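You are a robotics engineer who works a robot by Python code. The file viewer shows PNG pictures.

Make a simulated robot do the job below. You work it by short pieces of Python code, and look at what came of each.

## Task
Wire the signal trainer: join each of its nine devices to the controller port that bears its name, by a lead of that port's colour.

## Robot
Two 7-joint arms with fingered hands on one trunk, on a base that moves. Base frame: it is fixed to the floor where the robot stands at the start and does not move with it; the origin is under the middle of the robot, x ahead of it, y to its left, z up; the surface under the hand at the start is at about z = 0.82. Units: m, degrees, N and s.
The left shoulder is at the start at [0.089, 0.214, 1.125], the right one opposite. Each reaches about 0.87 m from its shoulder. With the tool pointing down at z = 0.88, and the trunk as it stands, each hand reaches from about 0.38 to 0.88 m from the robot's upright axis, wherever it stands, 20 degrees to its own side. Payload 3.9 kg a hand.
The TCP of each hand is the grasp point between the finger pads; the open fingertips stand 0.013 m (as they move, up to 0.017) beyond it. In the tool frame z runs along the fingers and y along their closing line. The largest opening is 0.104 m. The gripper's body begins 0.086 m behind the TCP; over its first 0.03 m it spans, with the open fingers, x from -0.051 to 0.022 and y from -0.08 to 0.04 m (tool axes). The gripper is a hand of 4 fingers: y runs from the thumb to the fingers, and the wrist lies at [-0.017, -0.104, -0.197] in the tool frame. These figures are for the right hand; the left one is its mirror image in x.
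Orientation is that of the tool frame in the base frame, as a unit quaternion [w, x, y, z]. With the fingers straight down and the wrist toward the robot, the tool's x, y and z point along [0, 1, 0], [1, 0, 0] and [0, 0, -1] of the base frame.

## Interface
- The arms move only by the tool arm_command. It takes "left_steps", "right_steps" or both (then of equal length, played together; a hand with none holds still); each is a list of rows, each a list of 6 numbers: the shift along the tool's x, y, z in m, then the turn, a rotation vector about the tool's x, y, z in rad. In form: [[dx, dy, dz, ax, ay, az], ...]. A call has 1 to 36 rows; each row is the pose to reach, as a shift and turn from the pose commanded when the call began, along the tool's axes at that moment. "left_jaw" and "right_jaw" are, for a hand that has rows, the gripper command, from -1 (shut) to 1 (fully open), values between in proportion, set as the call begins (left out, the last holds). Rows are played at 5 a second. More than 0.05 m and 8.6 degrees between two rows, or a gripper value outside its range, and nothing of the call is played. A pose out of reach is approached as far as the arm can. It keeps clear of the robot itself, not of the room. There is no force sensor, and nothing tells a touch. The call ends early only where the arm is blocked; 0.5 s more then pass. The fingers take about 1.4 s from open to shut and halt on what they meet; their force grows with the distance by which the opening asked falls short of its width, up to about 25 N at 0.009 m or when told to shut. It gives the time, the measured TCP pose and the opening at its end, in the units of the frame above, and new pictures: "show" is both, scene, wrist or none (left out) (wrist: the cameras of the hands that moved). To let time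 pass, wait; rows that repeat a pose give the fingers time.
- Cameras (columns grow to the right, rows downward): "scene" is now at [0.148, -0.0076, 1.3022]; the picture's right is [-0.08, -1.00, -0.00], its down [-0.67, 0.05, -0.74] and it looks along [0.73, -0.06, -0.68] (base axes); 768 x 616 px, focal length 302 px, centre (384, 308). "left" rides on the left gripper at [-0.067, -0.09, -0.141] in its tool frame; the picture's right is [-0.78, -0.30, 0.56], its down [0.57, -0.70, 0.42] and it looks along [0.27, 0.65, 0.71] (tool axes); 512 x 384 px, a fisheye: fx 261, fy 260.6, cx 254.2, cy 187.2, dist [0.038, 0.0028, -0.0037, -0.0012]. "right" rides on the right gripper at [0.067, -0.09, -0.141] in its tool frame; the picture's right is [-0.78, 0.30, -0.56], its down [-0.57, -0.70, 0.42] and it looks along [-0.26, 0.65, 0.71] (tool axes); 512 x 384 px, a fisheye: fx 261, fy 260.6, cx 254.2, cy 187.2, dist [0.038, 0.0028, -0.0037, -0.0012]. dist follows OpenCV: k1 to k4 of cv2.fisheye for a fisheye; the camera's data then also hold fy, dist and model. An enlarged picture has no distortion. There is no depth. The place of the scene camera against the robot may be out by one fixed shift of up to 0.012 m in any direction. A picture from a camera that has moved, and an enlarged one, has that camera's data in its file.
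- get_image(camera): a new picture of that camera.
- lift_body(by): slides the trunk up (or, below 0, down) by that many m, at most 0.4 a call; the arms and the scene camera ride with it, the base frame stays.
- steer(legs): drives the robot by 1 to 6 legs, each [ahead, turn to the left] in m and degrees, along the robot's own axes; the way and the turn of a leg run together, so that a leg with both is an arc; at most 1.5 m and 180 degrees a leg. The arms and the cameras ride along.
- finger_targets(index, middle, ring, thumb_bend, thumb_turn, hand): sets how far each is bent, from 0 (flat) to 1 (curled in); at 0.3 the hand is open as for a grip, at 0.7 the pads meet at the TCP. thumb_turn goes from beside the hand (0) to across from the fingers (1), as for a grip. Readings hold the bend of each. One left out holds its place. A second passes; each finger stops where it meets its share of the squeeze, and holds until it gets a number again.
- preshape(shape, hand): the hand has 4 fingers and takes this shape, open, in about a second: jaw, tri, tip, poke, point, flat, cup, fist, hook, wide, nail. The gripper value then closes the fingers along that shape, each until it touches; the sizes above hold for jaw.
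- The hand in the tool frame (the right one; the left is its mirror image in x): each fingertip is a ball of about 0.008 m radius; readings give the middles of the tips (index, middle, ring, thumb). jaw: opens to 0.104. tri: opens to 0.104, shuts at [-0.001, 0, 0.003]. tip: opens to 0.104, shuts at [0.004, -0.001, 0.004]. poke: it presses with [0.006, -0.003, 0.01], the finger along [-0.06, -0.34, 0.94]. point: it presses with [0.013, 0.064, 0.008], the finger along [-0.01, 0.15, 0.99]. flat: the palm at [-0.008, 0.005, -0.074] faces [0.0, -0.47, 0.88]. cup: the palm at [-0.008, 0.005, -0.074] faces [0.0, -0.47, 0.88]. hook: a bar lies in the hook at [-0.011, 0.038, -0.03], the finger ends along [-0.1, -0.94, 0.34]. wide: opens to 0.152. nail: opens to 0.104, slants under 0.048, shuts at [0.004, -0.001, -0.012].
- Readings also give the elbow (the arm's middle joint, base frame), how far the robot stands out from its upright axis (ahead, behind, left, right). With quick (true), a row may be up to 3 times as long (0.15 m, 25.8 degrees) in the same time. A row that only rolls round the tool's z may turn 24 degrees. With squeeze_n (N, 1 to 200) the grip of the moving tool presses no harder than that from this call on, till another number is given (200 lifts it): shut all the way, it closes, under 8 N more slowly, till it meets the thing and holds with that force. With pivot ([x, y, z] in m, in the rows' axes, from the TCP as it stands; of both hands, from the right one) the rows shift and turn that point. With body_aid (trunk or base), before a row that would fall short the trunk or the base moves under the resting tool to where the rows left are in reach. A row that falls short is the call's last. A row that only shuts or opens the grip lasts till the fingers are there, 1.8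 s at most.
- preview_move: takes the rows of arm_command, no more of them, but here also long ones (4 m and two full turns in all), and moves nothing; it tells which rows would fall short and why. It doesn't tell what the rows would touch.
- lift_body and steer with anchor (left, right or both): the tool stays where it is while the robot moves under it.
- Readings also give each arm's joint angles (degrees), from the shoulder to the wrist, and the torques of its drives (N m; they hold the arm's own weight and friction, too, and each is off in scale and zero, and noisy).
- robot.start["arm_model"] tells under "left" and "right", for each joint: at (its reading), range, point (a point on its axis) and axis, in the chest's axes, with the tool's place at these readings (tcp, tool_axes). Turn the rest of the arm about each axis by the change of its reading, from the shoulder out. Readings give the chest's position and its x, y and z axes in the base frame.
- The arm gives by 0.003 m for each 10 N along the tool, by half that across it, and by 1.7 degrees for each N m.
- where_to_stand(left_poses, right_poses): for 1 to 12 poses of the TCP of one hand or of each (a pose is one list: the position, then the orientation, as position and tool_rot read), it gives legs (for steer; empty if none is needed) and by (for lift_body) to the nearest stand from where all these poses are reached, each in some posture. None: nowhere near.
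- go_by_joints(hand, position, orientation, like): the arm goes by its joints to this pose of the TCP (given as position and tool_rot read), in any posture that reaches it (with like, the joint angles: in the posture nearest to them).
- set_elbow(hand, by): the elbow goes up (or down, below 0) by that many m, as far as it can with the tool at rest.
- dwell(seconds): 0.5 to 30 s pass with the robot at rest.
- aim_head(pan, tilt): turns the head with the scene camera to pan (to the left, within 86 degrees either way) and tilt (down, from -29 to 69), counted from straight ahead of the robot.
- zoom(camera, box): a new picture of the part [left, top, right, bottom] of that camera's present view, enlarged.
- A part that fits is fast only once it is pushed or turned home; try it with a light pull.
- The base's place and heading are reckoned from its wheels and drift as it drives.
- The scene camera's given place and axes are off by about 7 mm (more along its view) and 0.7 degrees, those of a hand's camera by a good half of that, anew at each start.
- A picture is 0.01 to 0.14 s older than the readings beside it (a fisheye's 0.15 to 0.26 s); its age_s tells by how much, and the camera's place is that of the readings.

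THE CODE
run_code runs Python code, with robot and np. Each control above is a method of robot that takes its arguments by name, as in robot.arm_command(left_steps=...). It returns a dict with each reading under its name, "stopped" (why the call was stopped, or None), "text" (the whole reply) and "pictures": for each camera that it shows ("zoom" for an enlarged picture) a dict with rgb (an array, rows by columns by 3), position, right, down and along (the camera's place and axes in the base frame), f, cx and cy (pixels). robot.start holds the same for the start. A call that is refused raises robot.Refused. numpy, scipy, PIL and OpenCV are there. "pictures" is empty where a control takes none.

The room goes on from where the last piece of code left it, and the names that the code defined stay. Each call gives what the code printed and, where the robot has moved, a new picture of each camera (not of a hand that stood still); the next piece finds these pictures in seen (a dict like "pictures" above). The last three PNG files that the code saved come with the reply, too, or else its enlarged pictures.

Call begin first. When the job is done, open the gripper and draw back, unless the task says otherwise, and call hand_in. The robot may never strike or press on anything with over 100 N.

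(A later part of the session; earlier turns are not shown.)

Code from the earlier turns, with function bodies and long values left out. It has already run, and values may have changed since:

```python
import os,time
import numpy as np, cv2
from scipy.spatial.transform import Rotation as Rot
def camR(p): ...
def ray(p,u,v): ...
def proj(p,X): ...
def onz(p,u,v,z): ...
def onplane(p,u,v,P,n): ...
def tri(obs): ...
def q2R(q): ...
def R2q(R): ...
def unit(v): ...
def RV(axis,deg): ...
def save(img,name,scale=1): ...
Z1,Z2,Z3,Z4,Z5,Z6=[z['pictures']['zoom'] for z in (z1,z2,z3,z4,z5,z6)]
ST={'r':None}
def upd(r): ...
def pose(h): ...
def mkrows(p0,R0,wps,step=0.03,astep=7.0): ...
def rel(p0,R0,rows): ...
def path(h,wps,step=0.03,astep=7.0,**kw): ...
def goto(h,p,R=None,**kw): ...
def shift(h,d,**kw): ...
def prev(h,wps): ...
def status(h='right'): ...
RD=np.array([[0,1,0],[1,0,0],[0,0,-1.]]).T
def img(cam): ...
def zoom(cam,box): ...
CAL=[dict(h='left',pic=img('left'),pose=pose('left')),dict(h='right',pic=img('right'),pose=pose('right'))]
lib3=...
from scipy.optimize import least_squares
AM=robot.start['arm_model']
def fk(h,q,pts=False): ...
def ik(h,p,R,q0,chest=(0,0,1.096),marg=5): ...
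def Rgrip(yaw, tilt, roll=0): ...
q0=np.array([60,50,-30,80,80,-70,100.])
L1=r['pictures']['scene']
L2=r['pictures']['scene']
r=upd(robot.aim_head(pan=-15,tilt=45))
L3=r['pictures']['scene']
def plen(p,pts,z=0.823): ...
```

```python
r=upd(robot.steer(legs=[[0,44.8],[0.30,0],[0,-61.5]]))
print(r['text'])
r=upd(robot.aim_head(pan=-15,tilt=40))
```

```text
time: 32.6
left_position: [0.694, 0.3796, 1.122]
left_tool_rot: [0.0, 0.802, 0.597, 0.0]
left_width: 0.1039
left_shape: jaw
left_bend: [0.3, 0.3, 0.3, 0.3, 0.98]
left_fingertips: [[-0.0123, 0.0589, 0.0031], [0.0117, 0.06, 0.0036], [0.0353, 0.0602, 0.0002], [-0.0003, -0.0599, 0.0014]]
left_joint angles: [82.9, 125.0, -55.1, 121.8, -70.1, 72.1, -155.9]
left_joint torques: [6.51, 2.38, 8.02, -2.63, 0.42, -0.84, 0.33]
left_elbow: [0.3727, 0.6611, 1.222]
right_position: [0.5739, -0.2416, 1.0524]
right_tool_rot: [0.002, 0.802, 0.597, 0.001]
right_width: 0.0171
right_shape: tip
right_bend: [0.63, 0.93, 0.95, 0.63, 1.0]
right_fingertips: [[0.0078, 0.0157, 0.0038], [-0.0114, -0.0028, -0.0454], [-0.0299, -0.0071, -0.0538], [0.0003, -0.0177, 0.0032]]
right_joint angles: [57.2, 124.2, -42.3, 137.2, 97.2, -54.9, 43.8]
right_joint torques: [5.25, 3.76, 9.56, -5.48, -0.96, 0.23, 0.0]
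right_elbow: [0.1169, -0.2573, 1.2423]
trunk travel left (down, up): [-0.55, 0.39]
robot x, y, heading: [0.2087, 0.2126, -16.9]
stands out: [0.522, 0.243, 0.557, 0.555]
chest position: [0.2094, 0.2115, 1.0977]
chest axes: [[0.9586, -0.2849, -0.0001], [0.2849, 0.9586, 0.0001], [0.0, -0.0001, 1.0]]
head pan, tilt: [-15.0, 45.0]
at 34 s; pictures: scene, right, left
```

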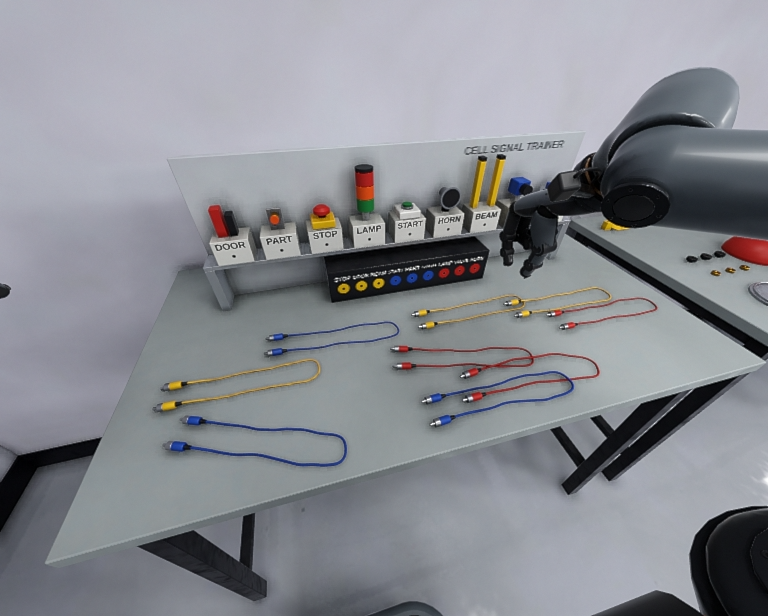

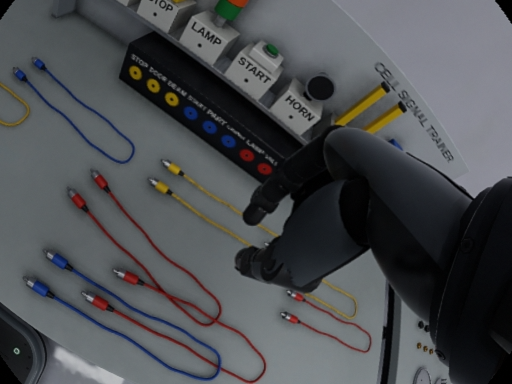

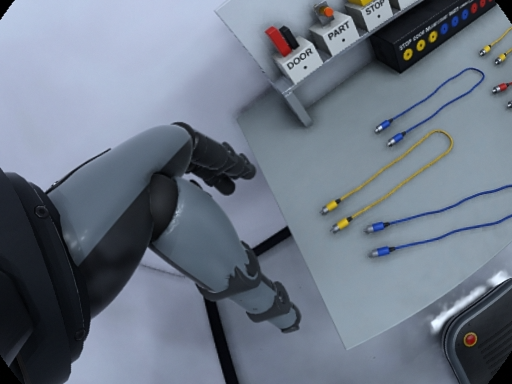

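```python
t0=time.time()
A=zoom('scene',[320,195,500,320]); B=zoom('right',[115,20,295,190]); C=zoom('left',[270,0,500,110])
for z in (A,B,C): print({k:v for k,v in z.items() if k!='rgb'},z['rgb'].shape)
print({k:v for k,v in seen['right'].items() if k!='rgb'})
print(time.time()-t0)
```

```text
{'position': array([0.3426, 0.1447, 1.3068]), 'right': array([-0.5224, -0.8527,  0.    ]), 'down': array([-0.5476,  0.3355, -0.7666]), 'along': array([ 0.6536, -0.4004, -0.6422]), 'f': 1288.1, 'cx': 273.1, 'cy': 523.5, 'age_s': 0.027} (616, 768, 3)
{'position': array([ 0.5058, -0.1501,  1.191 ]), 'right': array([ 0.0591, -0.8265,  0.5597]), 'down': array([-0.835 , -0.3481, -0.426 ]), 'along': array([ 0.547 , -0.4423, -0.7107]), 'f': 597.9, 'cx': 404.4, 'cy': 495.6, 'age_s': 0.242} (512, 512, 3)
{'position': array([0.5888, 0.3421, 1.2623]), 'right': array([-0.5052, -0.6605, -0.5555]), 'down': array([-0.5097,  0.7477, -0.4256]), 'along': array([ 0.6964,  0.068 , -0.7145]), 'f': 245.9, 'cx': -15.5, 'cy': 527.1, 'age_s': 0.166} (512, 512, 3)
{'position': array([ 0.5058, -0.1501,  1.191 ]), 'right': array([ 0.0591, -0.8265,  0.5597]), 'down': array([-0.835 , -0.3481, -0.426 ]), 'along': array([ 0.547 , -0.4423, -0.7107]), 'f': 261.0, 'cx': 254.2, 'cy': 187.2, 'fy': 260.6, 'dist': array([ 0.038 ,  0.0028, -0.0037, -0.0012]), 'model': 'fisheye', 'age_s': 0.242}
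2.5452120304107666
at 34 s; pictures: 035_zoom.png, 036_zoom.png, 037_zoom.png
```

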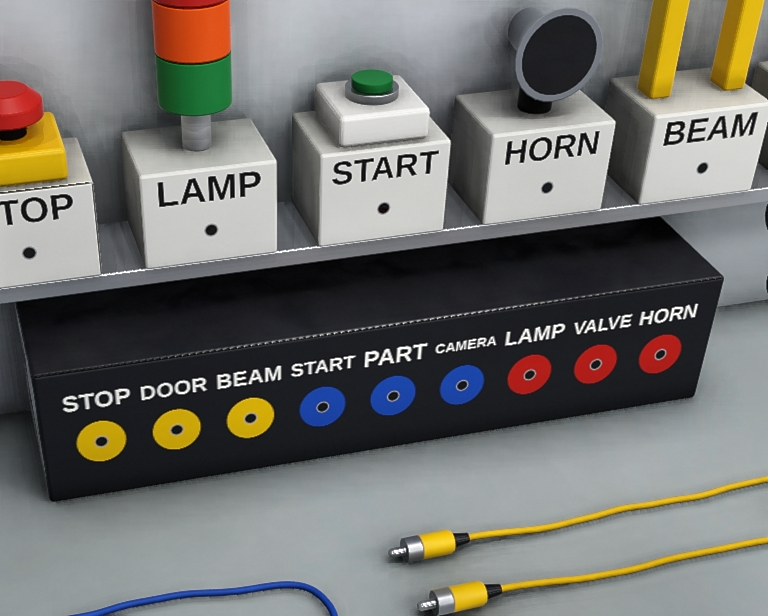

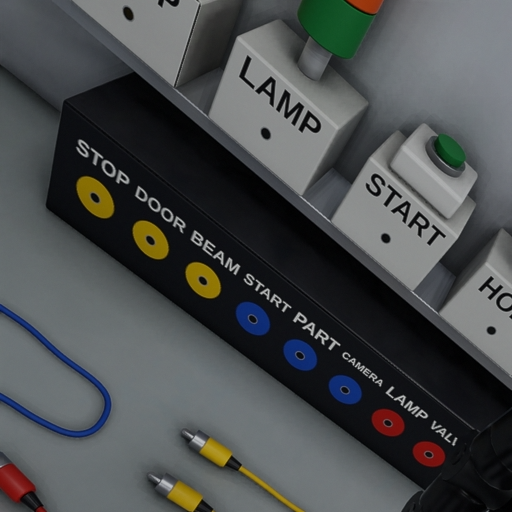

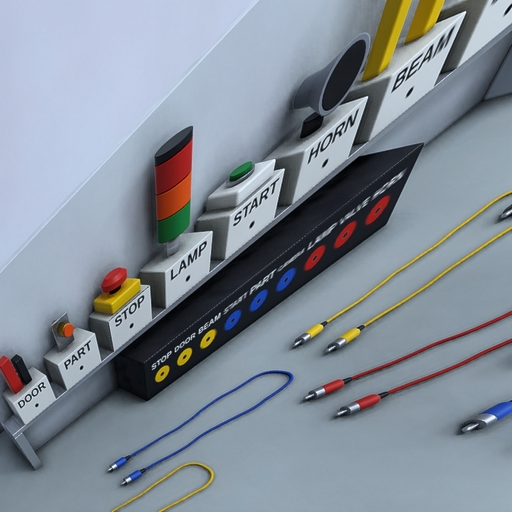

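```python
print(tri([(A,101.5,441),(B,95.5,198),(C,162,373)]),tri([(A,595,364),(B,429,454.5),(C,345,235)]))
print(tri([(A,211,230),(B,265.5,133),(C,190,275)]),tri([(A,547,187.5),(B,491,330),(C,328,160)]))
lib4=r'''
from scipy import ndimage as ndi
PORTS=['STOP','DOOR','BEAM','START','PART','CAMERA','LAMP','VALVE','HORN']
DEVS=['DOOR','PART','STOP','LAMP','START','HORN','BEAM','CAMERA','VALVE']
def TR(): return RV([0,0,1],TF['yaw'])
def T2B(x): return TF['o']+TR()@np.array(x,float)
def B2T(x): return TR().T@(np.array(x,float)-TF['o'])
def lm(name,G=None):
    G=G or GEO
    k,n=name.split(':')
    if k=='p': return np.array([0,(4-PORTS.index(n))*G['pp'],G['pz']])
    return np.array([G['du'],G['dv']+(4-DEVS.index(n))*G['dp'],G['dz']])
LMS=['p:'+n for n in PORTS]+['d:'+n for n in DEVS]
def projN(p,X):
    c=(np.asarray(X,float)-p['position'])@camR(p)
    if p.get('model')=='fisheye':
        r=np.hypot(c[...,0],c[...,1]); th=np.arctan2(r,c[...,2]); k=p['dist']
        rd=th*(1+k[0]*th**2+k[1]*th**4+k[2]*th**6+k[3]*th**8)/np.maximum(r,1e-12)
        return np.stack([p['cx']+p['f']*rd*c[...,0],p['cy']+p['fy']*rd*c[...,1]],-1)
    return np.stack([p['cx']+p['f']*c[...,0]/c[...,2],p['cy']+p.get('fy',p['f'])*c[...,1]/c[...,2]],-1)
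def rect(p,X,ex,ey,half,res=0.0002):
    g=np.arange(-half,half+res/2,res); a,b=np.meshgrid(g,g)
    uv=(projN(p,X+a[...,None]*ex+b[...,None]*ey)-0.5).astype(np.float32)
    H,W=p['rgb'].shape[:2]; ok=(uv[...,0]>=0)&(uv[...,0]<=W-1)&(uv[...,1]>=0)&(uv[...,1]<=H-1)
    return cv2.remap(np.ascontiguousarray(p['rgb']).astype(np.uint8),uv[...,0],uv[...,1],cv2.INTER_LINEAR),ok,a,b
def colmask(im,c):
    r,g,b=[im[...,i].astype(float) for i in range(3)]
    if c=='y': return (np.minimum(r,g*1.2)-b)
    if c=='b': return (b-np.maximum(r,g*0.9))
    return (r-np.maximum(g,b))
def detect(p,name,tol=0.014,dbg=False):
    X=T2B(lm(name)); ex=-TR()[:,1]; ey=np.array([0,0,-1.]); res=0.0002
    c=camR(p).T@(X-p['position'])
    if c[2]<0.03: return None
    u=proj(p,X);H,W=p['rgb'].shape[:2]
    if not(0<u[0]<W and 0<u[1]<H): return None
    im,ok,a,b=rect(p,X,ex,ey,tol+0.018,res)
    if name[0]=='p':
        s=ndi.gaussian_filter(colmask(im,'ybr'[PORTS.index(name[2:])//3]),1); hi=np.percentile(s[ok],96) if ok.any() else 0
        if hi<18: return None
        m=ndi.binary_fill_holes(s>hi*0.5); rr=(0.011,0.019)
    else:
        s=ndi.gaussian_filter(im.astype(float).mean(-1),1); hi=np.percentile(s[ok&(np.hypot(a,b)<0.02)],65) if (ok&(np.hypot(a,b)<0.02)).any() else 0
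        m=ndi.binary_fill_holes(s<hi*0.6); rr=(0.0025,0.0055)
    L,n=ndi.label(m); best=None
    for i,sl in enumerate(ndi.find_objects(L)):
        k=L==i+1; ar=k.sum()*res**2; r=np.sqrt(ar/np.pi)
        if not rr[0]<r<rr[1]: continue
        if (ndi.binary_dilation(k,iterations=2)&~ok).any(): continue
        ca,cb=a[k].mean(),b[k].mean(); cov=np.cov(np.c_[a[k],b[k]].T); w=np.sqrt(np.linalg.eigvalsh(cov))*2
        fill=ar/(np.pi*w[0]*w[1])
        if dbg: print(name,ca,cb,r,w,fill)
        if w[1]/w[0]>(1.12 if name[0]=='p' else 1.3) or fill<0.985 or np.hypot(ca,cb)>tol: continue
        if best is None or np.hypot(ca,cb)<best[0]: best=(np.hypot(ca,cb),ca,cb,r)
    if best is None: return None
    Xd=X+best[1]*ex+best[2]*ey
    return dict(name=name,uv=proj(p,Xd),off=np.array(best[1:3]),r=best[3],dc=camR(p).T@unit(Xd-p['position']))
'''
open('lib4.py','w').write(lib4); exec(lib4)
a=tri([(A,101.5,441),(B,95.5,198)])[0]; b=tri([(A,595,364),(B,429,454.5)])[0]
d=a-b; pp=np.linalg.norm(d)/7
TF=dict(yaw=np.degrees(np.arctan2(-d[0],d[1])),o=a+(b-a)*4/7); pz=TF['o'][2]; TF['o'][2]=0
s=B2T(tri([(A,383.5,208),(B,386,238)])[0]); print(TF,pp,pz,s)
GEO=dict(pp=pp,pz=pz,du=s[0],dv=s[1],dz=s[2],dp=0.1)
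for P in (A,B,C):
    for n in LMS:
        d=detect(P,n)
        if d: print(n,d['uv'].round(1),d['off'],round(d['r'],5))
    print()
```

```text
(array([ 0.9045, -0.0829,  0.8578]), array([0.0079, 0.0029, 0.0053])) (array([ 0.8171, -0.3817,  0.8562]), array([0.0093, 0.0021, 0.0073]))
(array([ 0.9131, -0.1652,  0.9662]), array([0.0076, 0.0029, 0.0048])) (array([ 0.8566, -0.3576,  0.9655]), array([0.0087, 0.0023, 0.0064]))
{'yaw': np.float64(-19.964958887016163), 'o': array([ 0.8412, -0.2439,  0.    ])} 0.04272186905031588 0.8736197452767387 [ 0.0433 -0.0016  0.9711]
p:STOP [101.5 441.2] [-0.0014  0.003 ] 0.01406
p:DOOR [176.9 429.5] [-0.0006  0.001 ] 0.01391
p:BEAM [250.6 418. ] [-0.0002 -0.0009] 0.0139
p:START [322.6 406.8] [-0.0001 -0.0029] 0.01387
p:PART [393.1 395.8] [-0.0004 -0.0048] 0.01384
p:CAMERA [462. 385.] [-0.001  -0.0067] 0.01371
p:LAMP [529.4 374.6] [-0.002  -0.0086] 0.01358
p:VALVE [595.5 364.3] [-0.0033 -0.0105] 0.01344
p:HORN [660.1 354.2] [-0.0049 -0.0124] 0.01341
d:STOP [ 29.4 253. ] [-0.0002  0.0012] 0.00345
d:LAMP [211.3 230.1] [ 0.     -0.0022] 0.00338
d:START [383.7 208.4] [-0.0015 -0.0056] 0.00335
d:HORN [547.2 187.8] [-0.0046 -0.0088] 0.00329

p:DOOR [150.7 240.3] [0.0022 0.0128] 0.01414
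p:BEAM [203.2 280.7] [0.0039 0.0102] 0.01404
p:START [252.9 318.9] [0.0048 0.0077] 0.01398
p:PART [300.2 355.3] [0.0051 0.0052] 0.01387
p:CAMERA [345.2 389.9] [0.0048 0.0028] 0.01369
p:LAMP [388.  422.9] [0.0039 0.0004] 0.01345
p:VALVE [428.9 454.3] [ 0.0024 -0.002 ] 0.01326
d:LAMP [265.8 133.7] [-0.0003  0.01  ] 0.00351
d:START [385.8 238.4] [0.0007 0.0063] 0.00342
d:HORN [491.4 330.6] [-0.0013  0.0027] 0.00334

d:START [251.9 224.8] [-0.0053  0.0114] 0.00327
at 34 s; pictures: none, as the robot has not moved
```

```python
lib5=r'''
OFF={c:np.zeros(6) for c in ('scene','left','right')}
def corr(p,cam,o=None):
    o=OFF[cam] if o is None else o
    R=camR(p); q=dict(p); q['position']=np.array(p['position'])+R@o[:3]; R2=R@Rot.from_rotvec(o[3:6]).as_matrix()
    q['right'],q['down'],q['along']=R2[:,0],R2[:,1],R2[:,2]; q['cam']=cam; q['raw']=(np.array(p['position']),R); return q
def cimg(cam): return corr(img(cam),cam)
def czoom(cam,box): return corr(zoom(cam,box),cam)
def zbox(p,X,w):
    u=proj(p,X); H,W=p['rgb'].shape[:2]; h=w*H/W if p['cam']=='scene' else w
    l=np.clip(u[0]-w/2,0,W-w); t=np.clip(u[1]-h/2,0,H-h); return [l,t,l+w,t+h]
def zat(p,X,w=None):
    w=w or (128 if p['cam']=='scene' else 86)
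    return czoom(p['cam'],zbox(p,X,w))
def survey(cam,names=None,tol=0.014,w=None,p=None,maxz=7):
    p=p or cimg(cam); H,W=p['rgb'].shape[:2]; todo=[]
    for n in names or LMS:
        X=T2B(lm(n)); u=proj(p,X)
        if (camR(p).T@(X-p['position']))[2]>0.04 and 8<u[0]<W-8 and 8<u[1]<H-8: todo.append(n)
    out={}; k=0; w=w or (160 if cam=='scene' else 110)
    while todo and k<maxz:
        U={n:proj(p,T2B(lm(n))) for n in todo}; best=None
        for n in todo:
            grp=[m for m in todo if np.abs(U[m]-U[n]).max()<w*0.30]
            if best is None or len(grp)>len(best[1]): best=(n,grp)
        z=zat(p,T2B(lm(best[0])),w); k+=1
        for n in list(todo):
            d=detect(z,n,tol)
            if d: out[n]=d
            if d or n in best[1]: todo.remove(n)
    return dict(cam=cam,raw=p['raw'],obs=out,pic=p,tool=pose(cam) if cam!='scene' else None)
GK=['pp','pz','du','dv','dz','dp']
def bundle(V,sp=0.0004,sa=0.001,so=0.0005,verbose=True):
    cams=['scene','left','right']
    x0=np.r_[TF['o'][:2],np.radians(TF['yaw']),[GEO[k] for k in GK],np.concatenate([OFF[c] for c in cams]),np.zeros(6*len(V))]
    def f(x,parts=False):
        G=dict(zip(GK,x[3:9])); Rz=Rot.from_rotvec([0,0,x[2]]).as_matrix(); o=np.r_[x[:2],0]; res=[];pr=[]
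        for i,c in enumerate(cams):
            oo=x[9+6*i:15+6*i]; pr+=list(oo[:3]/0.008)+list(oo[3:]/0.012)
        for j,v in enumerate(V):
            oo=x[9+6*cams.index(v['cam']):][:6]+x[27+6*j:33+6*j]; e=x[27+6*j:33+6*j]; pr+=list(e[:3]/sp)+list(e[3:]/sa)
            P,R=v['raw']; P=P+R@oo[:3]; R=R@Rot.from_rotvec(oo[3:]).as_matrix()
            X=np.array([lm(n,G) for n in v['obs']])@Rz.T+o; c=(X-P)@R; c/=np.linalg.norm(c,axis=1)[:,None]
            res.append((c-np.array([d['dc'] for d in v['obs'].values()]))/so)
        if parts: return res
        return np.r_[np.concatenate(res).ravel(),pr]
    s=least_squares(f,x0,loss='soft_l1',f_scale=2.0,x_scale=1e-3); x=s.x
    TF['o']=np.r_[x[:2],0]; TF['yaw']=np.degrees(x[2]); GEO.update(dict(zip(GK,x[3:9])))
    for i,c in enumerate(cams): OFF[c]=x[9+6*i:15+6*i].copy()
    if verbose:
        sd=np.sqrt(np.diag(np.linalg.inv(s.jac.T@s.jac)))
        print(TF,{k:round(v,4) for k,v in GEO.items()},'sd',sd[:9]*1000)
        for i,c in enumerate(cams): print(c,OFF[c]*1000,'sd',(sd[9+6*i:15+6*i]*1000).round(2))
        for j,(v,r) in enumerate(zip(V,f(x,True))): print(v['cam'],len(r),'rms mrad %.2f'%(np.sqrt((r**2).sum(1).mean())*so*1000),(x[27+6*j:33+6*j]*1000).round(2))
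'''
open('lib5.py','w').write(lib5); exec(lib5)
def manual(p,cam,pts):
    return dict(cam=cam,raw=(np.array(p['position']),camR(p)),obs={n:dict(dc=camR(p).T@ray(p,*uv)[1]) for n,uv in pts.items()})
V0=[manual(A,'scene',{'p:STOP':(101.5,441.2),'p:PART':(393.1,395.8),'p:HORN':(660.1,354.2),'d:STOP':(29.4,253),'d:LAMP':(211.3,230.1),'d:START':(383.7,208.4),'d:HORN':(547.2,187.8)}),
manual(B,'right',{'p:DOOR':(150.7,240.3),'p:PART':(300.2,355.3),'p:VALVE':(428.9,454.3),'d:LAMP':(265.8,133.7),'d:START':(385.8,238.4),'d:HORN':(491.4,330.6)}),
manual(C,'left',{'p:STOP':(162,373),'p:VALVE':(345,235),'d:START':(251.9,224.8),'d:HORN':(328,160),'d:DOOR':(36,405)})]
bundle(V0,so=0.001)
V=[survey('scene'),survey('right'),survey('left')]
print([list(v['obs']) for v in V])
bundle(V)
save(A['rgb'][:8,:8],'dummy.png')
```

```text
{'yaw': np.float64(-16.5938148752007), 'o': array([ 0.8537, -0.2524,  0.    ])} {'pp': np.float64(0.0443), 'pz': np.float64(0.8574), 'du': np.float64(0.0352), 'dv': np.float64(0.0), 'dz': np.float64(0.9633), 'dp': np.float64(0.1011)} sd [10.3217 10.0221  8.3043  0.9918 10.6293  1.5028  0.568   8.7759  2.229 ]
scene [ 0.5939  4.3399  2.4833 -5.4086 -2.0168  0.7746] sd [5.92 6.43 5.68 8.84 7.55 5.51]
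left [-3.2647 -2.9489 -1.9101 -0.5284  3.4659 -3.027 ] sd [6.81 6.13 5.79 8.84 7.36 6.  ]
right [-0.0319  0.3735 -0.8421  3.5611  1.1973  3.0925] sd [6.52 6.05 6.21 9.46 8.4  6.19]
scene 7 rms mrad 0.24 [ 0.    0.01  0.01 -0.04 -0.01  0.01]
right 6 rms mrad 0.22 [-0.    0.   -0.    0.02  0.01  0.02]
left 5 rms mrad 1.16 [-0.01 -0.01 -0.   -0.    0.02 -0.02]
[['p:STOP', 'p:DOOR', 'p:BEAM', 'p:START', 'p:PART', 'p:CAMERA', 'p:LAMP', 'p:VALVE', 'p:HORN', 'd:LAMP', 'd:START', 'd:HORN', 'd:BEAM', 'd:DOOR', 'd:PART', 'd:STOP'], ['p:STOP', 'p:DOOR', 'p:BEAM', 'p:START', 'd:LAMP', 'p:PART', 'p:CAMERA', 'p:LAMP', 'p:VALVE', 'd:STOP', 'd:START', 'd:HORN'], ['p:STOP', 'p:DOOR', 'p:BEAM', 'p:START', 'p:PART', 'p:CAMERA', 'd:STOP', 'd:DOOR', 'd:PART']]
{'yaw': np.float64(-16.540962679508652), 'o': array([ 0.8506, -0.2498,  0.    ])} {'pp': np.float64(0.0441), 'pz': np.float64(0.8599), 'du': np.float64(0.0351), 'dv': np.float64(0.0001), 'dz': np.float64(0.9652), 'dp': np.float64(0.1002)} sd [9.7072 9.1861 6.8482 0.911  9.9533 1.1104 0.1911 8.3502 2.0606]
scene [ 1.8074  3.3466  2.7833 -6.882  -3.6672 -0.013 ] sd [5.04 5.51 5.48 7.69 5.65 4.79]
left [-2.8438 -1.2319 -0.4785  6.2482  3.8362 -1.5197] sd [6.59 5.75 5.25 8.07 5.8  5.26]
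right [ 0.4694 -0.3681 -2.0324  2.6186 -2.3731  1.1621] sd [6.13 5.49 5.97 7.36 6.01 5.39]
scene 16 rms mrad 0.04 [ 0.    0.01  0.01 -0.05 -0.03 -0.  ]
right 12 rms mrad 0.07 [ 0.   -0.   -0.01  0.02 -0.02  0.01]
left 9 rms mrad 0.04 [-0.01 -0.   -0.    0.04  0.03 -0.01]
at 34 s; pictures: dummy.png
```

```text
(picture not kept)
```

```python
def RG(yaw,tilt,roll=0): return TR()@Rgrip(yaw,tilt,roll)
PS=[((-0.22,-0.1,1.0),90,0),((-0.18,0.1,0.98),125,5),((-0.15,-0.1,0.97),90,35),((-0.12,-0.1,0.95),45,35),((-0.10,-0.1,0.93),0,35)]
for x,yw,tl in PS:
    r=goto('right',T2B(x),RG(yw,tl))
    if r.get('bad'): break
    robot.dwell(seconds=0.5)
    v=survey('right'); V.append(v); print(x,yw,tl,len(v['obs']),ST['r']['right_joint angles'])
bundle(V)
```

```text
(-0.22, -0.1, 1.0) 90 0 11 [50.3, 114.5, -46.1, 129.0, 86.3, -51.4, 42.9]
(-0.18, 0.1, 0.98) 125 5 7 [59.8, 78.0, -47.0, 119.4, 86.7, -61.2, 23.0]
(-0.15, -0.1, 0.97) 90 35 12 [35.5, 99.0, -35.2, 102.6, 123.0, -41.2, 18.3]
(-0.12, -0.1, 0.95) 45 35 14 [39.0, 97.6, -48.4, 118.6, 49.1, -44.7, 113.7]
(-0.1, -0.1, 0.93) 0 35 9 [48.3, 71.3, -52.8, 111.5, 32.0, -96.1, 149.3]
{'yaw': np.float64(-16.234552016550047), 'o': array([ 0.8493, -0.2457,  0.    ])} {'pp': np.float64(0.0441), 'pz': np.float64(0.8594), 'du': np.float64(0.0352), 'dv': np.float64(0.0), 'dz': np.float64(0.9647), 'dp': np.float64(0.1003)} sd [0.6511 0.5038 1.9128 0.1043 1.052  0.2074 0.0686 0.99   0.24  ]
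scene [ 2.4158  5.6659  0.0597 -7.3942 -7.804  -3.5201] sd [2.18 3.27 1.73 4.38 2.89 1.95]
left [-2.7527  2.706  -3.1404  2.2666  2.3979 -4.8903] sd [2.45 2.92 2.46 5.47 3.7  2.21]
right [-2.0881  1.0791 -2.7424  5.0896 -3.3071 -1.617 ] sd [0.41 0.6  0.95 0.89 1.33 1.47]
scene 16 rms mrad 0.03 [ 0.01  0.01  0.   -0.05 -0.05 -0.02]
right 12 rms mrad 0.18 [-0.11 -0.19 -0.78  1.28 -0.69 -0.46]
left 9 rms mrad 0.04 [-0.01  0.01 -0.01  0.02  0.02 -0.03]
right 11 rms mrad 0.18 [-0.12 -0.05  0.25  0.08  0.09 -0.92]
right 7 rms mrad 0.14 [ 0.39  0.17 -0.16 -1.13  1.34 -0.11]
right 12 rms mrad 0.22 [-0.12  0.5   0.17 -0.51 -0.21  1.23]
right 14 rms mrad 0.09 [-0.27 -0.27  0.3   0.04 -0.45  0.98]
right 9 rms mrad 0.14 [ 0.26 -0.1   0.02  0.33  0.07 -0.56]
at 45 s; pictures: scene, right, 095_zoom.png, 096_zoom.png, 097_zoom.png
```

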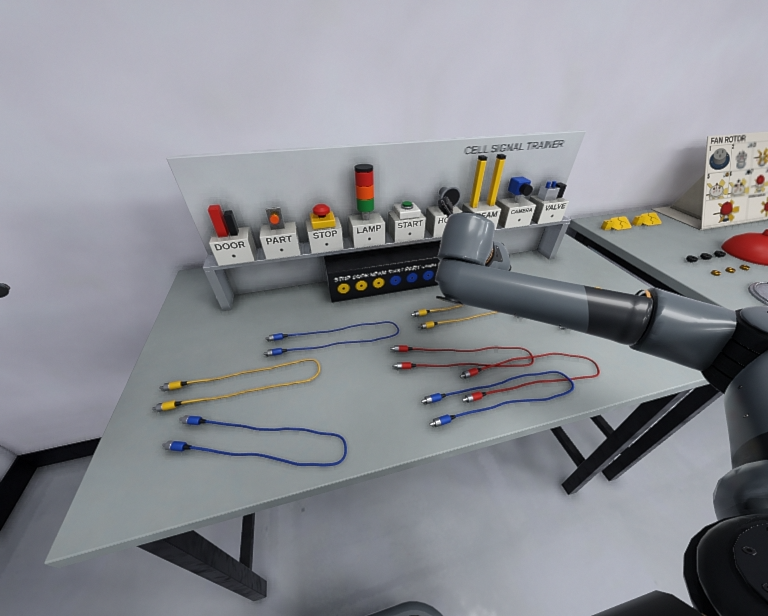

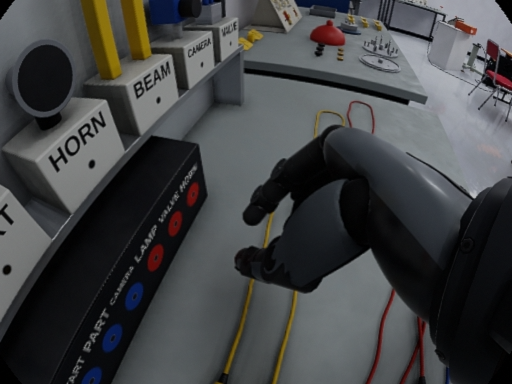

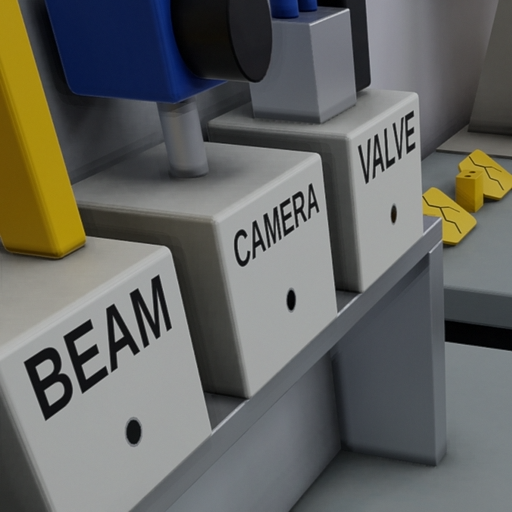

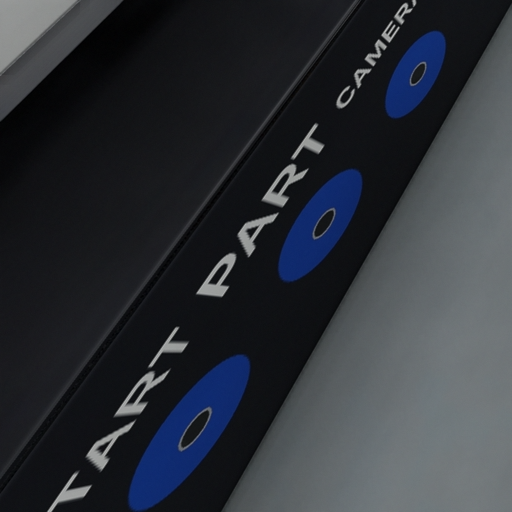

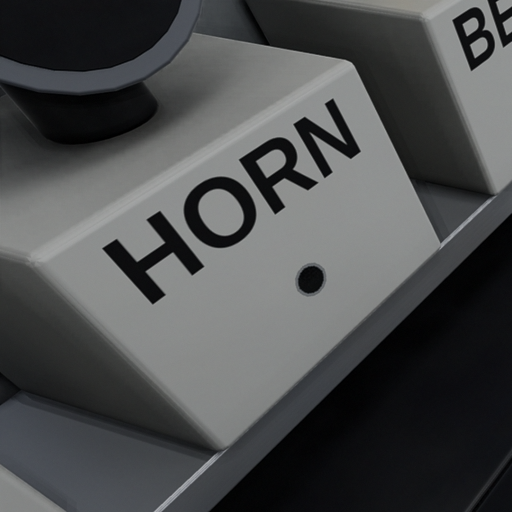

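```python
SC=cimg('scene')
for nm,uv in dict(Y2a=(423,313),Y2b=(428,325),R1a=(403,348),B2a=(276,337),B2b=(276,352),Y1a=(176,386),Y1b=(168,406)).items():
    print(nm,B2T(onz(SC,*uv,0.827)))
X=onz(SC,428,325,0.827)
r=goto('right',T2B((-0.14,-0.05,0.95)),RG(90,35))
r=goto('right',X+[0,0,0.05]-TR()[:,1]*0.02,RG(90,35)); robot.dwell(seconds=0.5)
v=survey('right'); V.append(v); P1=v['pic']; print(len(v['obs']))
Q1=zat(P1,X,86); save(Q1['rgb'],'q1.png',1.5)
SC=cimg('scene'); Q2=zat(SC,X,60); save(Q2['rgb'],'q2.png')
```

```text
Y2a [-0.1016  0.0053  0.827 ]
Y2b [-0.1435  0.0088  0.827 ]
R1a [-0.1955  0.0848  0.827 ]
B2a [-0.0936  0.343   0.827 ]
B2b [-0.1383  0.3426  0.827 ]
Y1a [-0.1769  0.5223  0.827 ]
Y1b [-0.2192  0.5254  0.827 ]
8
at 49 s; pictures: scene, right, q1.png, q2.png
```

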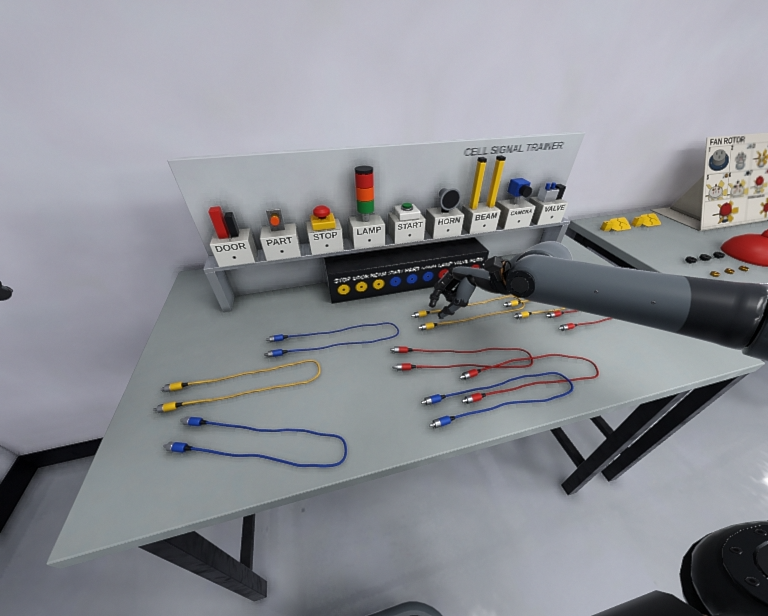

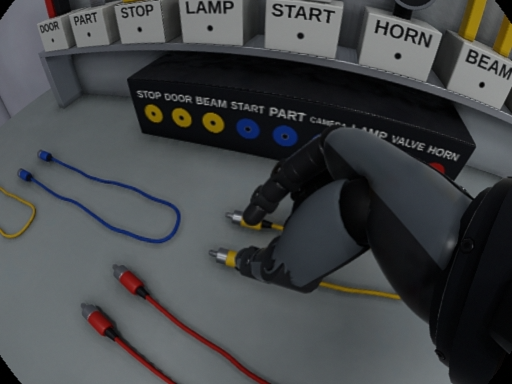

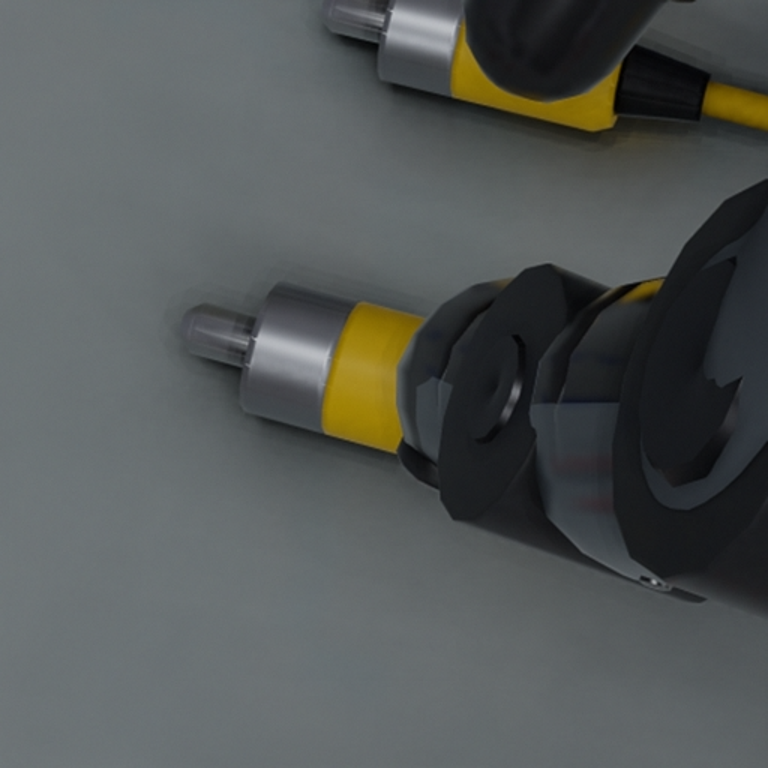

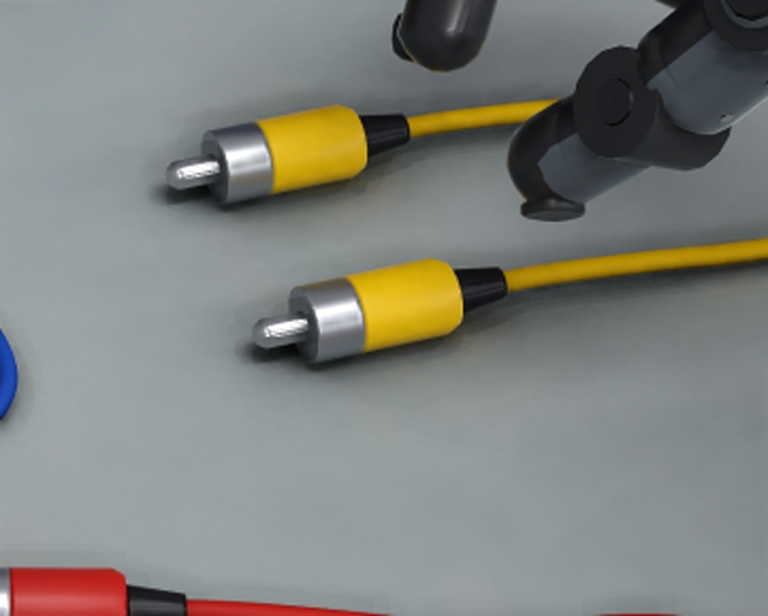

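```python
lib6=r'''
def refine(v,sp=0.0008,sa=0.002,so=0.0003):
    P,R=v['raw']; o=OFF[v['cam']]; P=P+R@o[:3]; R=R@Rot.from_rotvec(o[3:]).as_matrix(); e=np.zeros(6); rms=0
    if len(v['obs']):
        X=np.array([T2B(lm(n)) for n in v['obs']]); D=np.array([d['dc'] for d in v['obs'].values()])
        def f(e):
            c=(X-P-R@e[:3])@(R@Rot.from_rotvec(e[3:]).as_matrix()); c/=np.linalg.norm(c,axis=1)[:,None]
            return np.r_[((c-D)/so).ravel(),e[:3]/sp,e[3:]/sa]
        s=least_squares(f,e,loss='soft_l1',f_scale=2,x_scale=1e-3); e=s.x; rms=np.sqrt((s.fun[:-6]**2).sum()/len(X))*so*1000
    v['P']=P+R@e[:3]; v['R']=R@Rot.from_rotvec(e[3:]).as_matrix(); v['e']=e; v['rms']=rms; v['pic']=setpose(v['pic'],v); return v
def setpose(p,v):
    q=dict(p); q['position']=v['P']; q['right'],q['down'],q['along']=v['R'].T; return q
def view(cam,**kw):
    kw.setdefault('tol',0.006)
    return refine(survey(cam,**kw))
def vz(v,X,w=None): return setpose(zat(v['pic'],X,w),v)
# plug: origin = middle of the sleeve's front face, d = toward the pin
PM=dict(rp=0.003,lp=0.009,rs=0.0075,ls=0.0095,rb=0.0075,lb=0.028,lt=0.039)
def contour(C,O,d,M=None):
    M=M or PM; w=C-O; n=w-d*(w@d); D=np.linalg.norm(n); n/=D; b=np.cross(d,n); pts=[]
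    def side(r,ss,tag):
        for sg in(1,-1):
            e=n*(r/D)+sg*b*np.sqrt(1-(r/D)**2)
            for s in ss: pts.append((O+d*s+e*r,d,tag))
    side(M['rp'],np.linspace(0.002,M['lp']-0.0035,5),'pin')
    side(M['rs'],np.linspace(-0.0012,-M['ls']+0.001,7),'sl')
    side(M['rb'],np.linspace(-M['ls']-0.001,-M['lb']+0.003,12),'bd')
    for a in np.radians(np.linspace(-72,72,19)):
        pts.append((O-d*M['ls']+M['rb']*(n*np.cos(a)+b*np.sin(a)),-n*np.sin(a)+b*np.cos(a),'ring'))
    sg=-1 if w@d>0 else 1
    for a in np.radians([-72,-62,-52,-42,-34,34,42,52,62,72]):
        pts.append((O+(M['rs']-0.0003)*(sg*n*np.cos(a)+b*np.sin(a)),-sg*n*np.sin(a)+b*np.cos(a),'rim'))
    c=O+d*(M['lp']-M['rp']); vv=unit(C-c); e1=unit(d-vv*(d@vv))
    for a in np.radians(np.linspace(-50,50,7)):
        pts.append((c+M['rp']*(e1*np.cos(a)+b*np.sin(a)),-e1*np.sin(a)+b*np.cos(a),'tip'))
    return np.array([p[0] for p in pts]),np.array([p[1] for p in pts]),np.array([p[2] for p in pts])
def edges(p,O,d,rng,col,M=None):
    X,Tn,tag=contour(p['position'],O,d,M); U=projN(p,X); Tt=projN(p,X+Tn*1e-4)-U; Tt/=np.linalg.norm(Tt,axis=1)[:,None]; N=np.c_[-Tt[:,1],Tt[:,0]]
    if 'fl' not in p: p['fl']=cv2.GaussianBlur(p['rgb'].astype(np.float32),(0,0),0.8)
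    sc=p['f']/((O-p['position'])@p['along']); k=max(3,rng*sc); ts=np.arange(-k-1,k+1.01,0.25); H,W=p['rgb'].shape[:2]
    prof=0
    for j in(-2,-1,0,1,2):
        uv=(U[:,None]+ts[None,:,None]*N[:,None]+j*Tt[:,None]-0.5).astype(np.float32)
        prof=prof+cv2.remap(p['fl'],uv[...,0],uv[...,1],cv2.INTER_LINEAR,borderMode=cv2.BORDER_REPLICATE)/5
    g=np.linalg.norm(np.gradient(prof,axis=1),axis=2)*4; cm=colmask(prof,col); gc=np.abs(np.gradient(cm,axis=1))*4
    isc=(tag=='bd')|(tag=='ring'); g[isc]=gc[isc]
    g[:,:4]=0; g[:,-4:]=0; gw=g*np.exp(-0.5*(ts/k)**2)[None]
    i=gw.argmax(1); r=np.arange(len(i)); t=np.zeros(len(i))
    for a in r:
        lo,hi=max(0,i[a]-5),min(len(ts),i[a]+6); ww=np.maximum(g[a,lo:hi]-0.6*g[a,i[a]],0)+1e-9; t[a]=(ts[lo:hi]*ww).sum()/ww.sum()
    st=g[r,i]; wt=np.clip((st-2.5)/6,0,1)*((U[:,0]>3)&(U[:,0]<W-3)&(U[:,1]>3)&(U[:,1]<H-3))
    return U+t[:,None]*N,N,wt,tag
def dvec(a,b): return np.array([np.cos(a)*np.cos(b),np.sin(a)*np.cos(b),np.sin(b)])
def fitplug(ps,O,d,col,free=(),prior=None,rngs=(0.002,0.0012,0.0007,0.0005,0.0004),use=None):
    x=np.r_[O,np.arctan2(d[1],d[0]),np.arcsin(d[2]),[PM[k] for k in free]]
    def un(x): M=dict(PM); M.update(zip(free,x[5:])); return x[:3],dvec(x[3],x[4]),M
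    for rng in rngs:
        O,d,M=un(x); E=[edges(p,O,d,rng,col,M) for p in ps]
        if use: E=[(a,b,c*np.isin(t,use),t) for a,b,c,t in E]
        def f(x):
            O,d,M=un(x); r=[((projN(p,contour(p['position'],O,d,M)[0])-e[0])*e[1]).sum(1)*e[2]/0.7 for p,e in zip(ps,E)]
            return np.concatenate(r+([np.ravel(prior(O,d))] if prior else []))
        s=least_squares(f,x,loss='cauchy',f_scale=max(1,rng/0.0005),x_scale=np.r_[[1e-3]*3,0.03,0.03,[1e-3]*len(free)]); x=s.x
    O,d,M=un(x); n=sum(len(e[2]) for e in E); w=np.concatenate([e[2] for e in E]); r=s.fun[:n][w>0.5]
    sd=np.sqrt(np.abs(np.diag(np.linalg.pinv(s.jac.T@s.jac))))
    return dict(O=O,d=d,M=M,E=E,inl=int((np.abs(r)<1.5).sum()),n=len(r),sd=sd)
def draw(p,O,d,M=None,E=None,scale=1.5,extra=()):
    im=cv2.resize(np.clip(255*(p['rgb']/255.)**0.75,0,255).astype(np.uint8),None,fx=scale,fy=scale,interpolation=cv2.INTER_CUBIC)
    def dot(u,c,r=1): cv2.circle(im,(int(u[0]*scale*4-2),int(u[1]*scale*4-2)),r*4+2,c,-1,cv2.LINE_AA,2)
    if O is not None:
        for u in projN(p,contour(p['position'],O,d,M)[0]): dot(u,(0,255,0))
    for X in extra: dot(proj(p,X),(255,0,255),2)
    return im
def hcat(ims):
    H=max(i.shape[0] for i in ims); return np.hstack([np.pad(i,((0,H-i.shape[0]),(0,4),(0,0))) for i in ims])
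'''
open('lib6.py','w').write(lib6); exec(lib6)
GEO.update(pp=0.044,dp=0.1,du=0.035,dv=0.0,pz=0.8597,dz=0.9647)
vr=view('right'); vs=view('scene'); print(vr['e']*1000,vr['rms'],len(vr['obs']),vs['e']*1000,vs['rms'],len(vs['obs']))
q1=vz(vr,X); q2=vz(vs,X)
q1b=setpose(Q1,vr); q2b=setpose(Q2,vs)
tip=tri([(q1b,182/1.5,328/1.5),(q2b,253,334)]); O=tri([(q1b,258/1.5,347/1.5),(q2b,304,326)]); print(tip,O)
d=unit(tip[0]-O[0]); d[2]=0; d=unit(d)
F=fitplug([q1,q2],O[0],d,'y',free=('rp','lp','rs','ls','rb')); print(B2T(F['O']),TR().T@F['d'],F['M'],F['inl'],F['n'],F['sd']*1000)
for nm,uv in dict(bodyend=(460,289),bootend=(505,280)).items():
    o,dd=ray(q2b,*uv); Am=np.c_[F['d'],-dd]; print(nm,np.linalg.lstsq(Am,o-F['O'],rcond=None)[0])
save(hcat([draw(q1,F['O'],F['d'],F['M']),draw(q2,F['O'],F['d'],F['M'],scale=2.5)[500:1100,600:1300]]),'fit.png')
```

```text
[-0.7176 -2.1871  1.2774  1.0512  1.0634 -0.6293] 0.058299611271891795 8 [ 0.3129 -0.1726  1.7906  0.2217 -0.2149  0.056 ] 0.06752112541342294 15
(array([ 0.7206, -0.1736,  0.827 ]), array([0.0004, 0.0004])) (array([ 0.7178, -0.1822,  0.8275]), array([0.0001, 0.0001]))
[-0.1433  0.0241  0.8266] [-0.037   0.9993  0.0029] {'rp': np.float64(0.0026287064605183467), 'lp': np.float64(0.009407172245373336), 'rs': np.float64(0.006884240407405622), 'ls': np.float64(0.009150528828404657), 'rb': np.float64(0.006896254964180898), 'lb': 0.028, 'lt': 0.039} 141 150 [0.0673 0.0539 0.1271 5.7048 9.7449 0.0368 0.1057 0.0366 0.0713 0.0308]
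bodyend [-0.0304  0.7019]
bootend [-0.0392  0.7051]
at 49 s; pictures: fit.png
```

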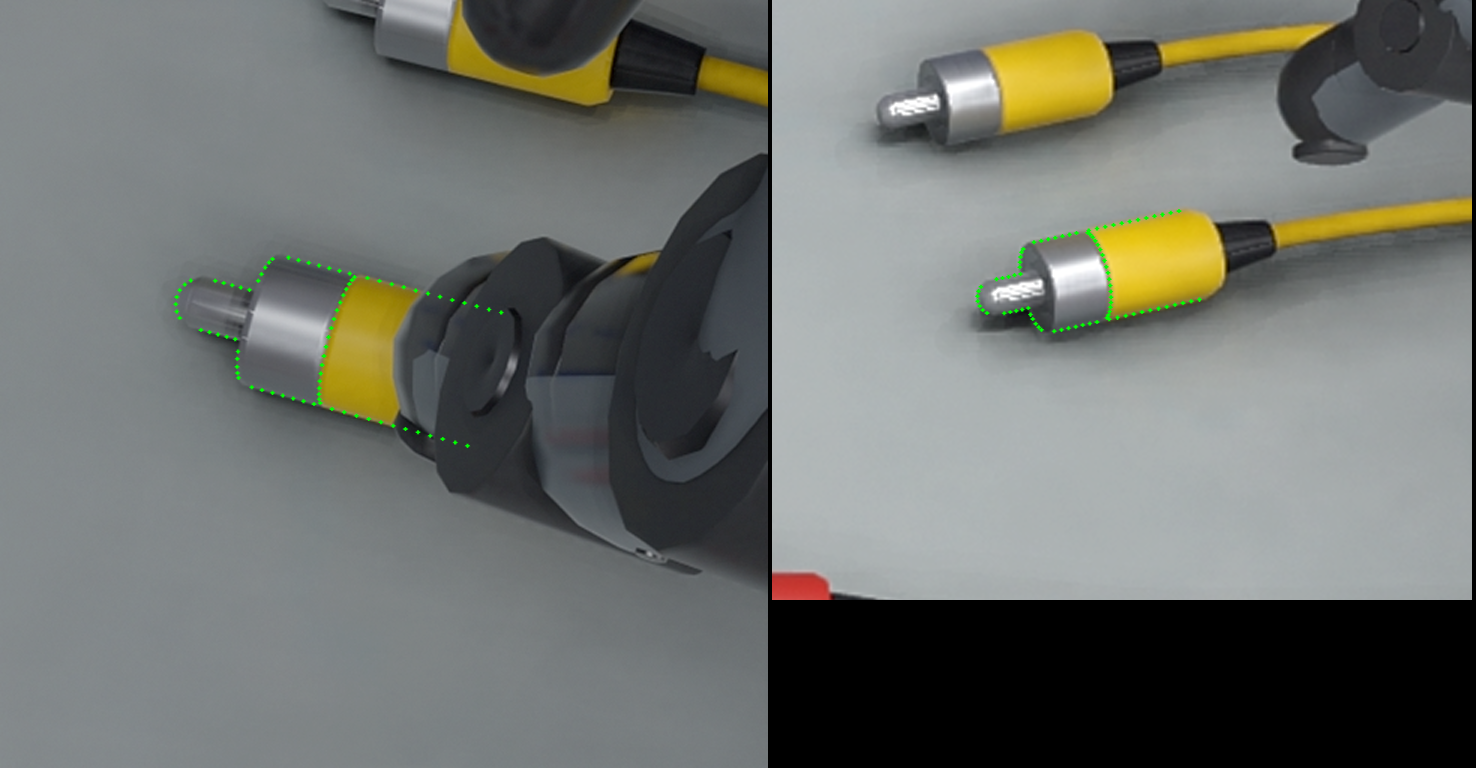

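```python
PM.update(rp=0.00265,lp=0.0094,rs=0.0069,ls=0.0091,rb=0.0069,lb=0.030,lt=0.0395)
V+= [vr,vs]
src=open('lib5.py').read().replace("G=dict(zip(GK,x[3:9]));","G=dict(zip(GK,x[3:9])); G.update(pp=0.044,dp=0.1,du=0.035,dv=0.0,dz=G['pz']+0.105);").replace("res=[];pr=[]","res=[];pr=list((x[3:9]-np.array([G[k] for k in GK]))*1e4)").replace("OFF={c:np.zeros(6) for c in ('scene','left','right')}","")
exec(src); bundle(V,sp=0.0005,sa=0.001,so=0.0003)
shift('right',[0,0,0.03])
for tt in (1.0,0.95,0.9,0.85,0.8):
    r=upd(robot.finger_targets(hand='right',index=0.62,thumb_bend=0.62,thumb_turn=tt)); print(tt,r['right_bend'],r['right_fingertips'],r['right_width'])
```

```text
{'yaw': np.float64(-16.165410869944974), 'o': array([ 0.8489, -0.246 ,  0.    ])} {'pp': np.float64(0.044), 'pz': np.float64(0.8584), 'du': np.float64(0.035), 'dv': np.float64(-0.0), 'dz': np.float64(0.9634), 'dp': np.float64(0.1)} sd [0.3998 0.499  1.8775 0.1    0.9019 0.1    0.1    0.9075 0.1   ]
scene [ 4.2315  7.7521  2.7094 -5.6389 -9.2604 -3.9791] sd [1.28 1.68 0.89 2.12 1.84 1.47]
left [ 0.5686  3.0656 -1.7949  3.286   1.1403 -6.1476] sd [1.51 1.96 1.74 3.73 2.45 1.89]
right [-1.9676  1.5991 -1.0687  5.635  -3.9775 -2.6472] sd [0.39 0.57 0.8  0.62 1.31 1.44]
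scene 16 rms mrad 0.04 [-0.01  0.03 -0.04 -0.02  0.01 -0.03]
right 12 rms mrad 0.10 [-0.23 -0.06 -0.72  0.86 -0.82 -0.53]
left 9 rms mrad 0.03 [ 0.    0.01 -0.01  0.02  0.01 -0.04]
right 11 rms mrad 0.21 [-0.29  0.16  0.47  0.17 -0.18 -1.02]
right 7 rms mrad 0.12 [ 0.34  0.87 -0.61 -1.95  0.95  0.08]
right 12 rms mrad 0.19 [ 0.18  1.27  0.05 -0.09 -0.18  1.46]
right 14 rms mrad 0.14 [-0.01  0.05  0.18 -0.31 -0.69  1.37]
right 9 rms mrad 0.14 [ 0.39  0.09 -0.05 -0.12 -0.42 -0.08]
right 8 rms mrad 0.12 [-0.21 -1.54  0.23  0.46  0.73 -0.45]
right 8 rms mrad 0.07 [-0.17 -1.5   0.29  0.57  0.65 -0.48]
scene 15 rms mrad 0.03 [ 0.03 -0.    0.05 -0.02 -0.07 -0.  ]
1.0 [0.62, 0.93, 0.95, 0.62, 1.0] [[0.0084, 0.0182, 0.0034], [-0.0114, -0.0028, -0.0454], [-0.0299, -0.0071, -0.0538], [-0.0002, -0.0187, 0.002]] 0.0225
0.95 [0.62, 0.93, 0.95, 0.61, 0.97] [[0.0084, 0.0182, 0.0034], [-0.0114, -0.0028, -0.0454], [-0.0299, -0.0071, -0.0538], [0.0056, -0.0204, 0.0029]] 0.023
0.9 [0.62, 0.93, 0.95, 0.61, 0.91] [[0.0084, 0.0182, 0.0034], [-0.0114, -0.0028, -0.0454], [-0.0299, -0.0071, -0.0538], [0.0128, -0.0206, 0.0024]] 0.0245
0.85 [0.62, 0.93, 0.95, 0.63, 0.87] [[0.0084, 0.0182, 0.0034], [-0.0114, -0.0028, -0.0454], [-0.0299, -0.0071, -0.0538], [0.0196, -0.0209, 0.003]] 0.0257
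0.8 [0.62, 0.93, 0.95, 0.63, 0.81] [[0.0084, 0.0182, 0.0034], [-0.0114, -0.0028, -0.0454], [-0.0299, -0.0071, -0.0538], [0.0262, -0.0211, 0.0025]] 0.0284
at 55 s; pictures: scene, right
```

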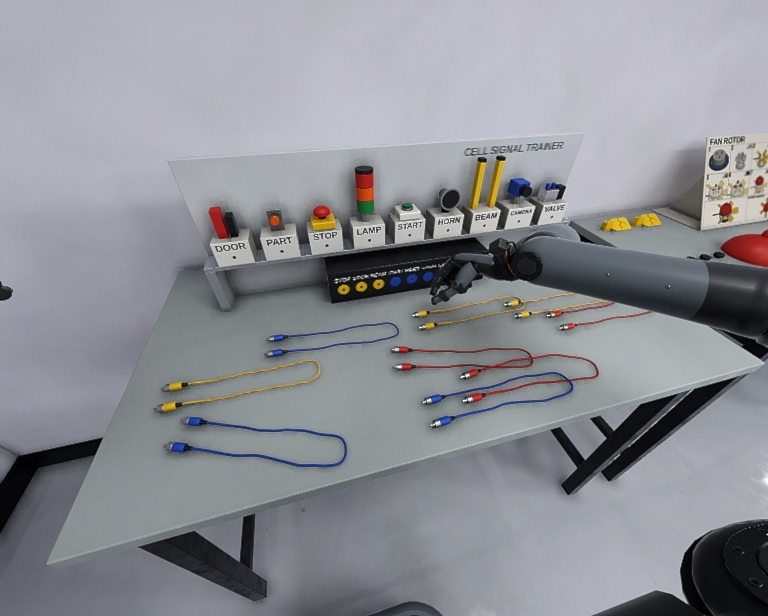

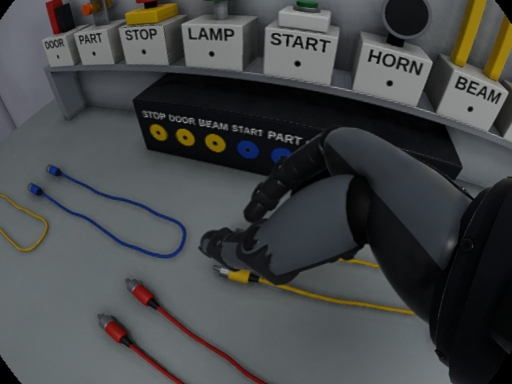

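```python
r=upd(robot.finger_targets(hand='right',index=0.605,thumb_bend=0.605,thumb_turn=0.935,middle=1.0,ring=1.0)); print(r['right_bend'],r['right_fingertips'],r['right_width'])
tg=T2B((-0.2,0.12,1.27)); print(prev('right',[(T2B((-0.2,0.0,1.0)),RG(90,35)),(tg,RG(90,30))]))
r=path('right',[(T2B((-0.2,0.0,1.0)),RG(90,35)),(tg,RG(90,30))]); status()
upd(robot.aim_head(pan=-15,tilt=5))
SC=cimg('scene'); p,R=pose('right'); z=zat(SC,p+R@np.array([-0.02,0,-0.05]),200)
im=cv2.resize(z['rgb'],None,fx=1.5,fy=1.5)
for t in ST['r']['right_fingertips']:
    u=proj(z,p+R@np.array(t))*1.5; cv2.circle(im,(int(u[0]),int(u[1])),3,(0,255,0),-1)
pc=p+R@np.array([0.008,0,0.0035])
for dz in (-0.008,0,0.01):
    a,b=[proj(z,pc+[0,0,dz]+TR()[:,1]*s)*1.5 for s in(-0.15,0.05)]; cv2.line(im,tuple(a.astype(int)),tuple(b.astype(int)),(255,0,0),1)
save(im,'side.png')
```

```text
[0.6, 1.0, 1.0, 0.59, 0.95] [[0.0087, 0.0212, 0.0036], [-0.0107, -0.0071, -0.0558], [-0.0302, -0.0096, -0.061], [0.0094, -0.0226, 0.0036]] 0.0288
every row is in reach
right fingertips at the last pose, as now bent (base frame): [[0.714, -0.074, 1.271], [0.674, -0.112, 1.313], [0.665, -0.129, 1.307], [0.671, -0.062, 1.272]]
right p [0.6926, -0.0777, 1.2685] q [-0.158, 0.773, 0.578, 0.206] w 0.0289 J [87.1, 77.3, -35.1, 106.7, 100.2, -83.5, 67.5] elbow [0.3234, -0.2875, 1.2046] chest [0.2077, 0.212, 1.0986]
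at 60 s; pictures: scene, right, side.png
```

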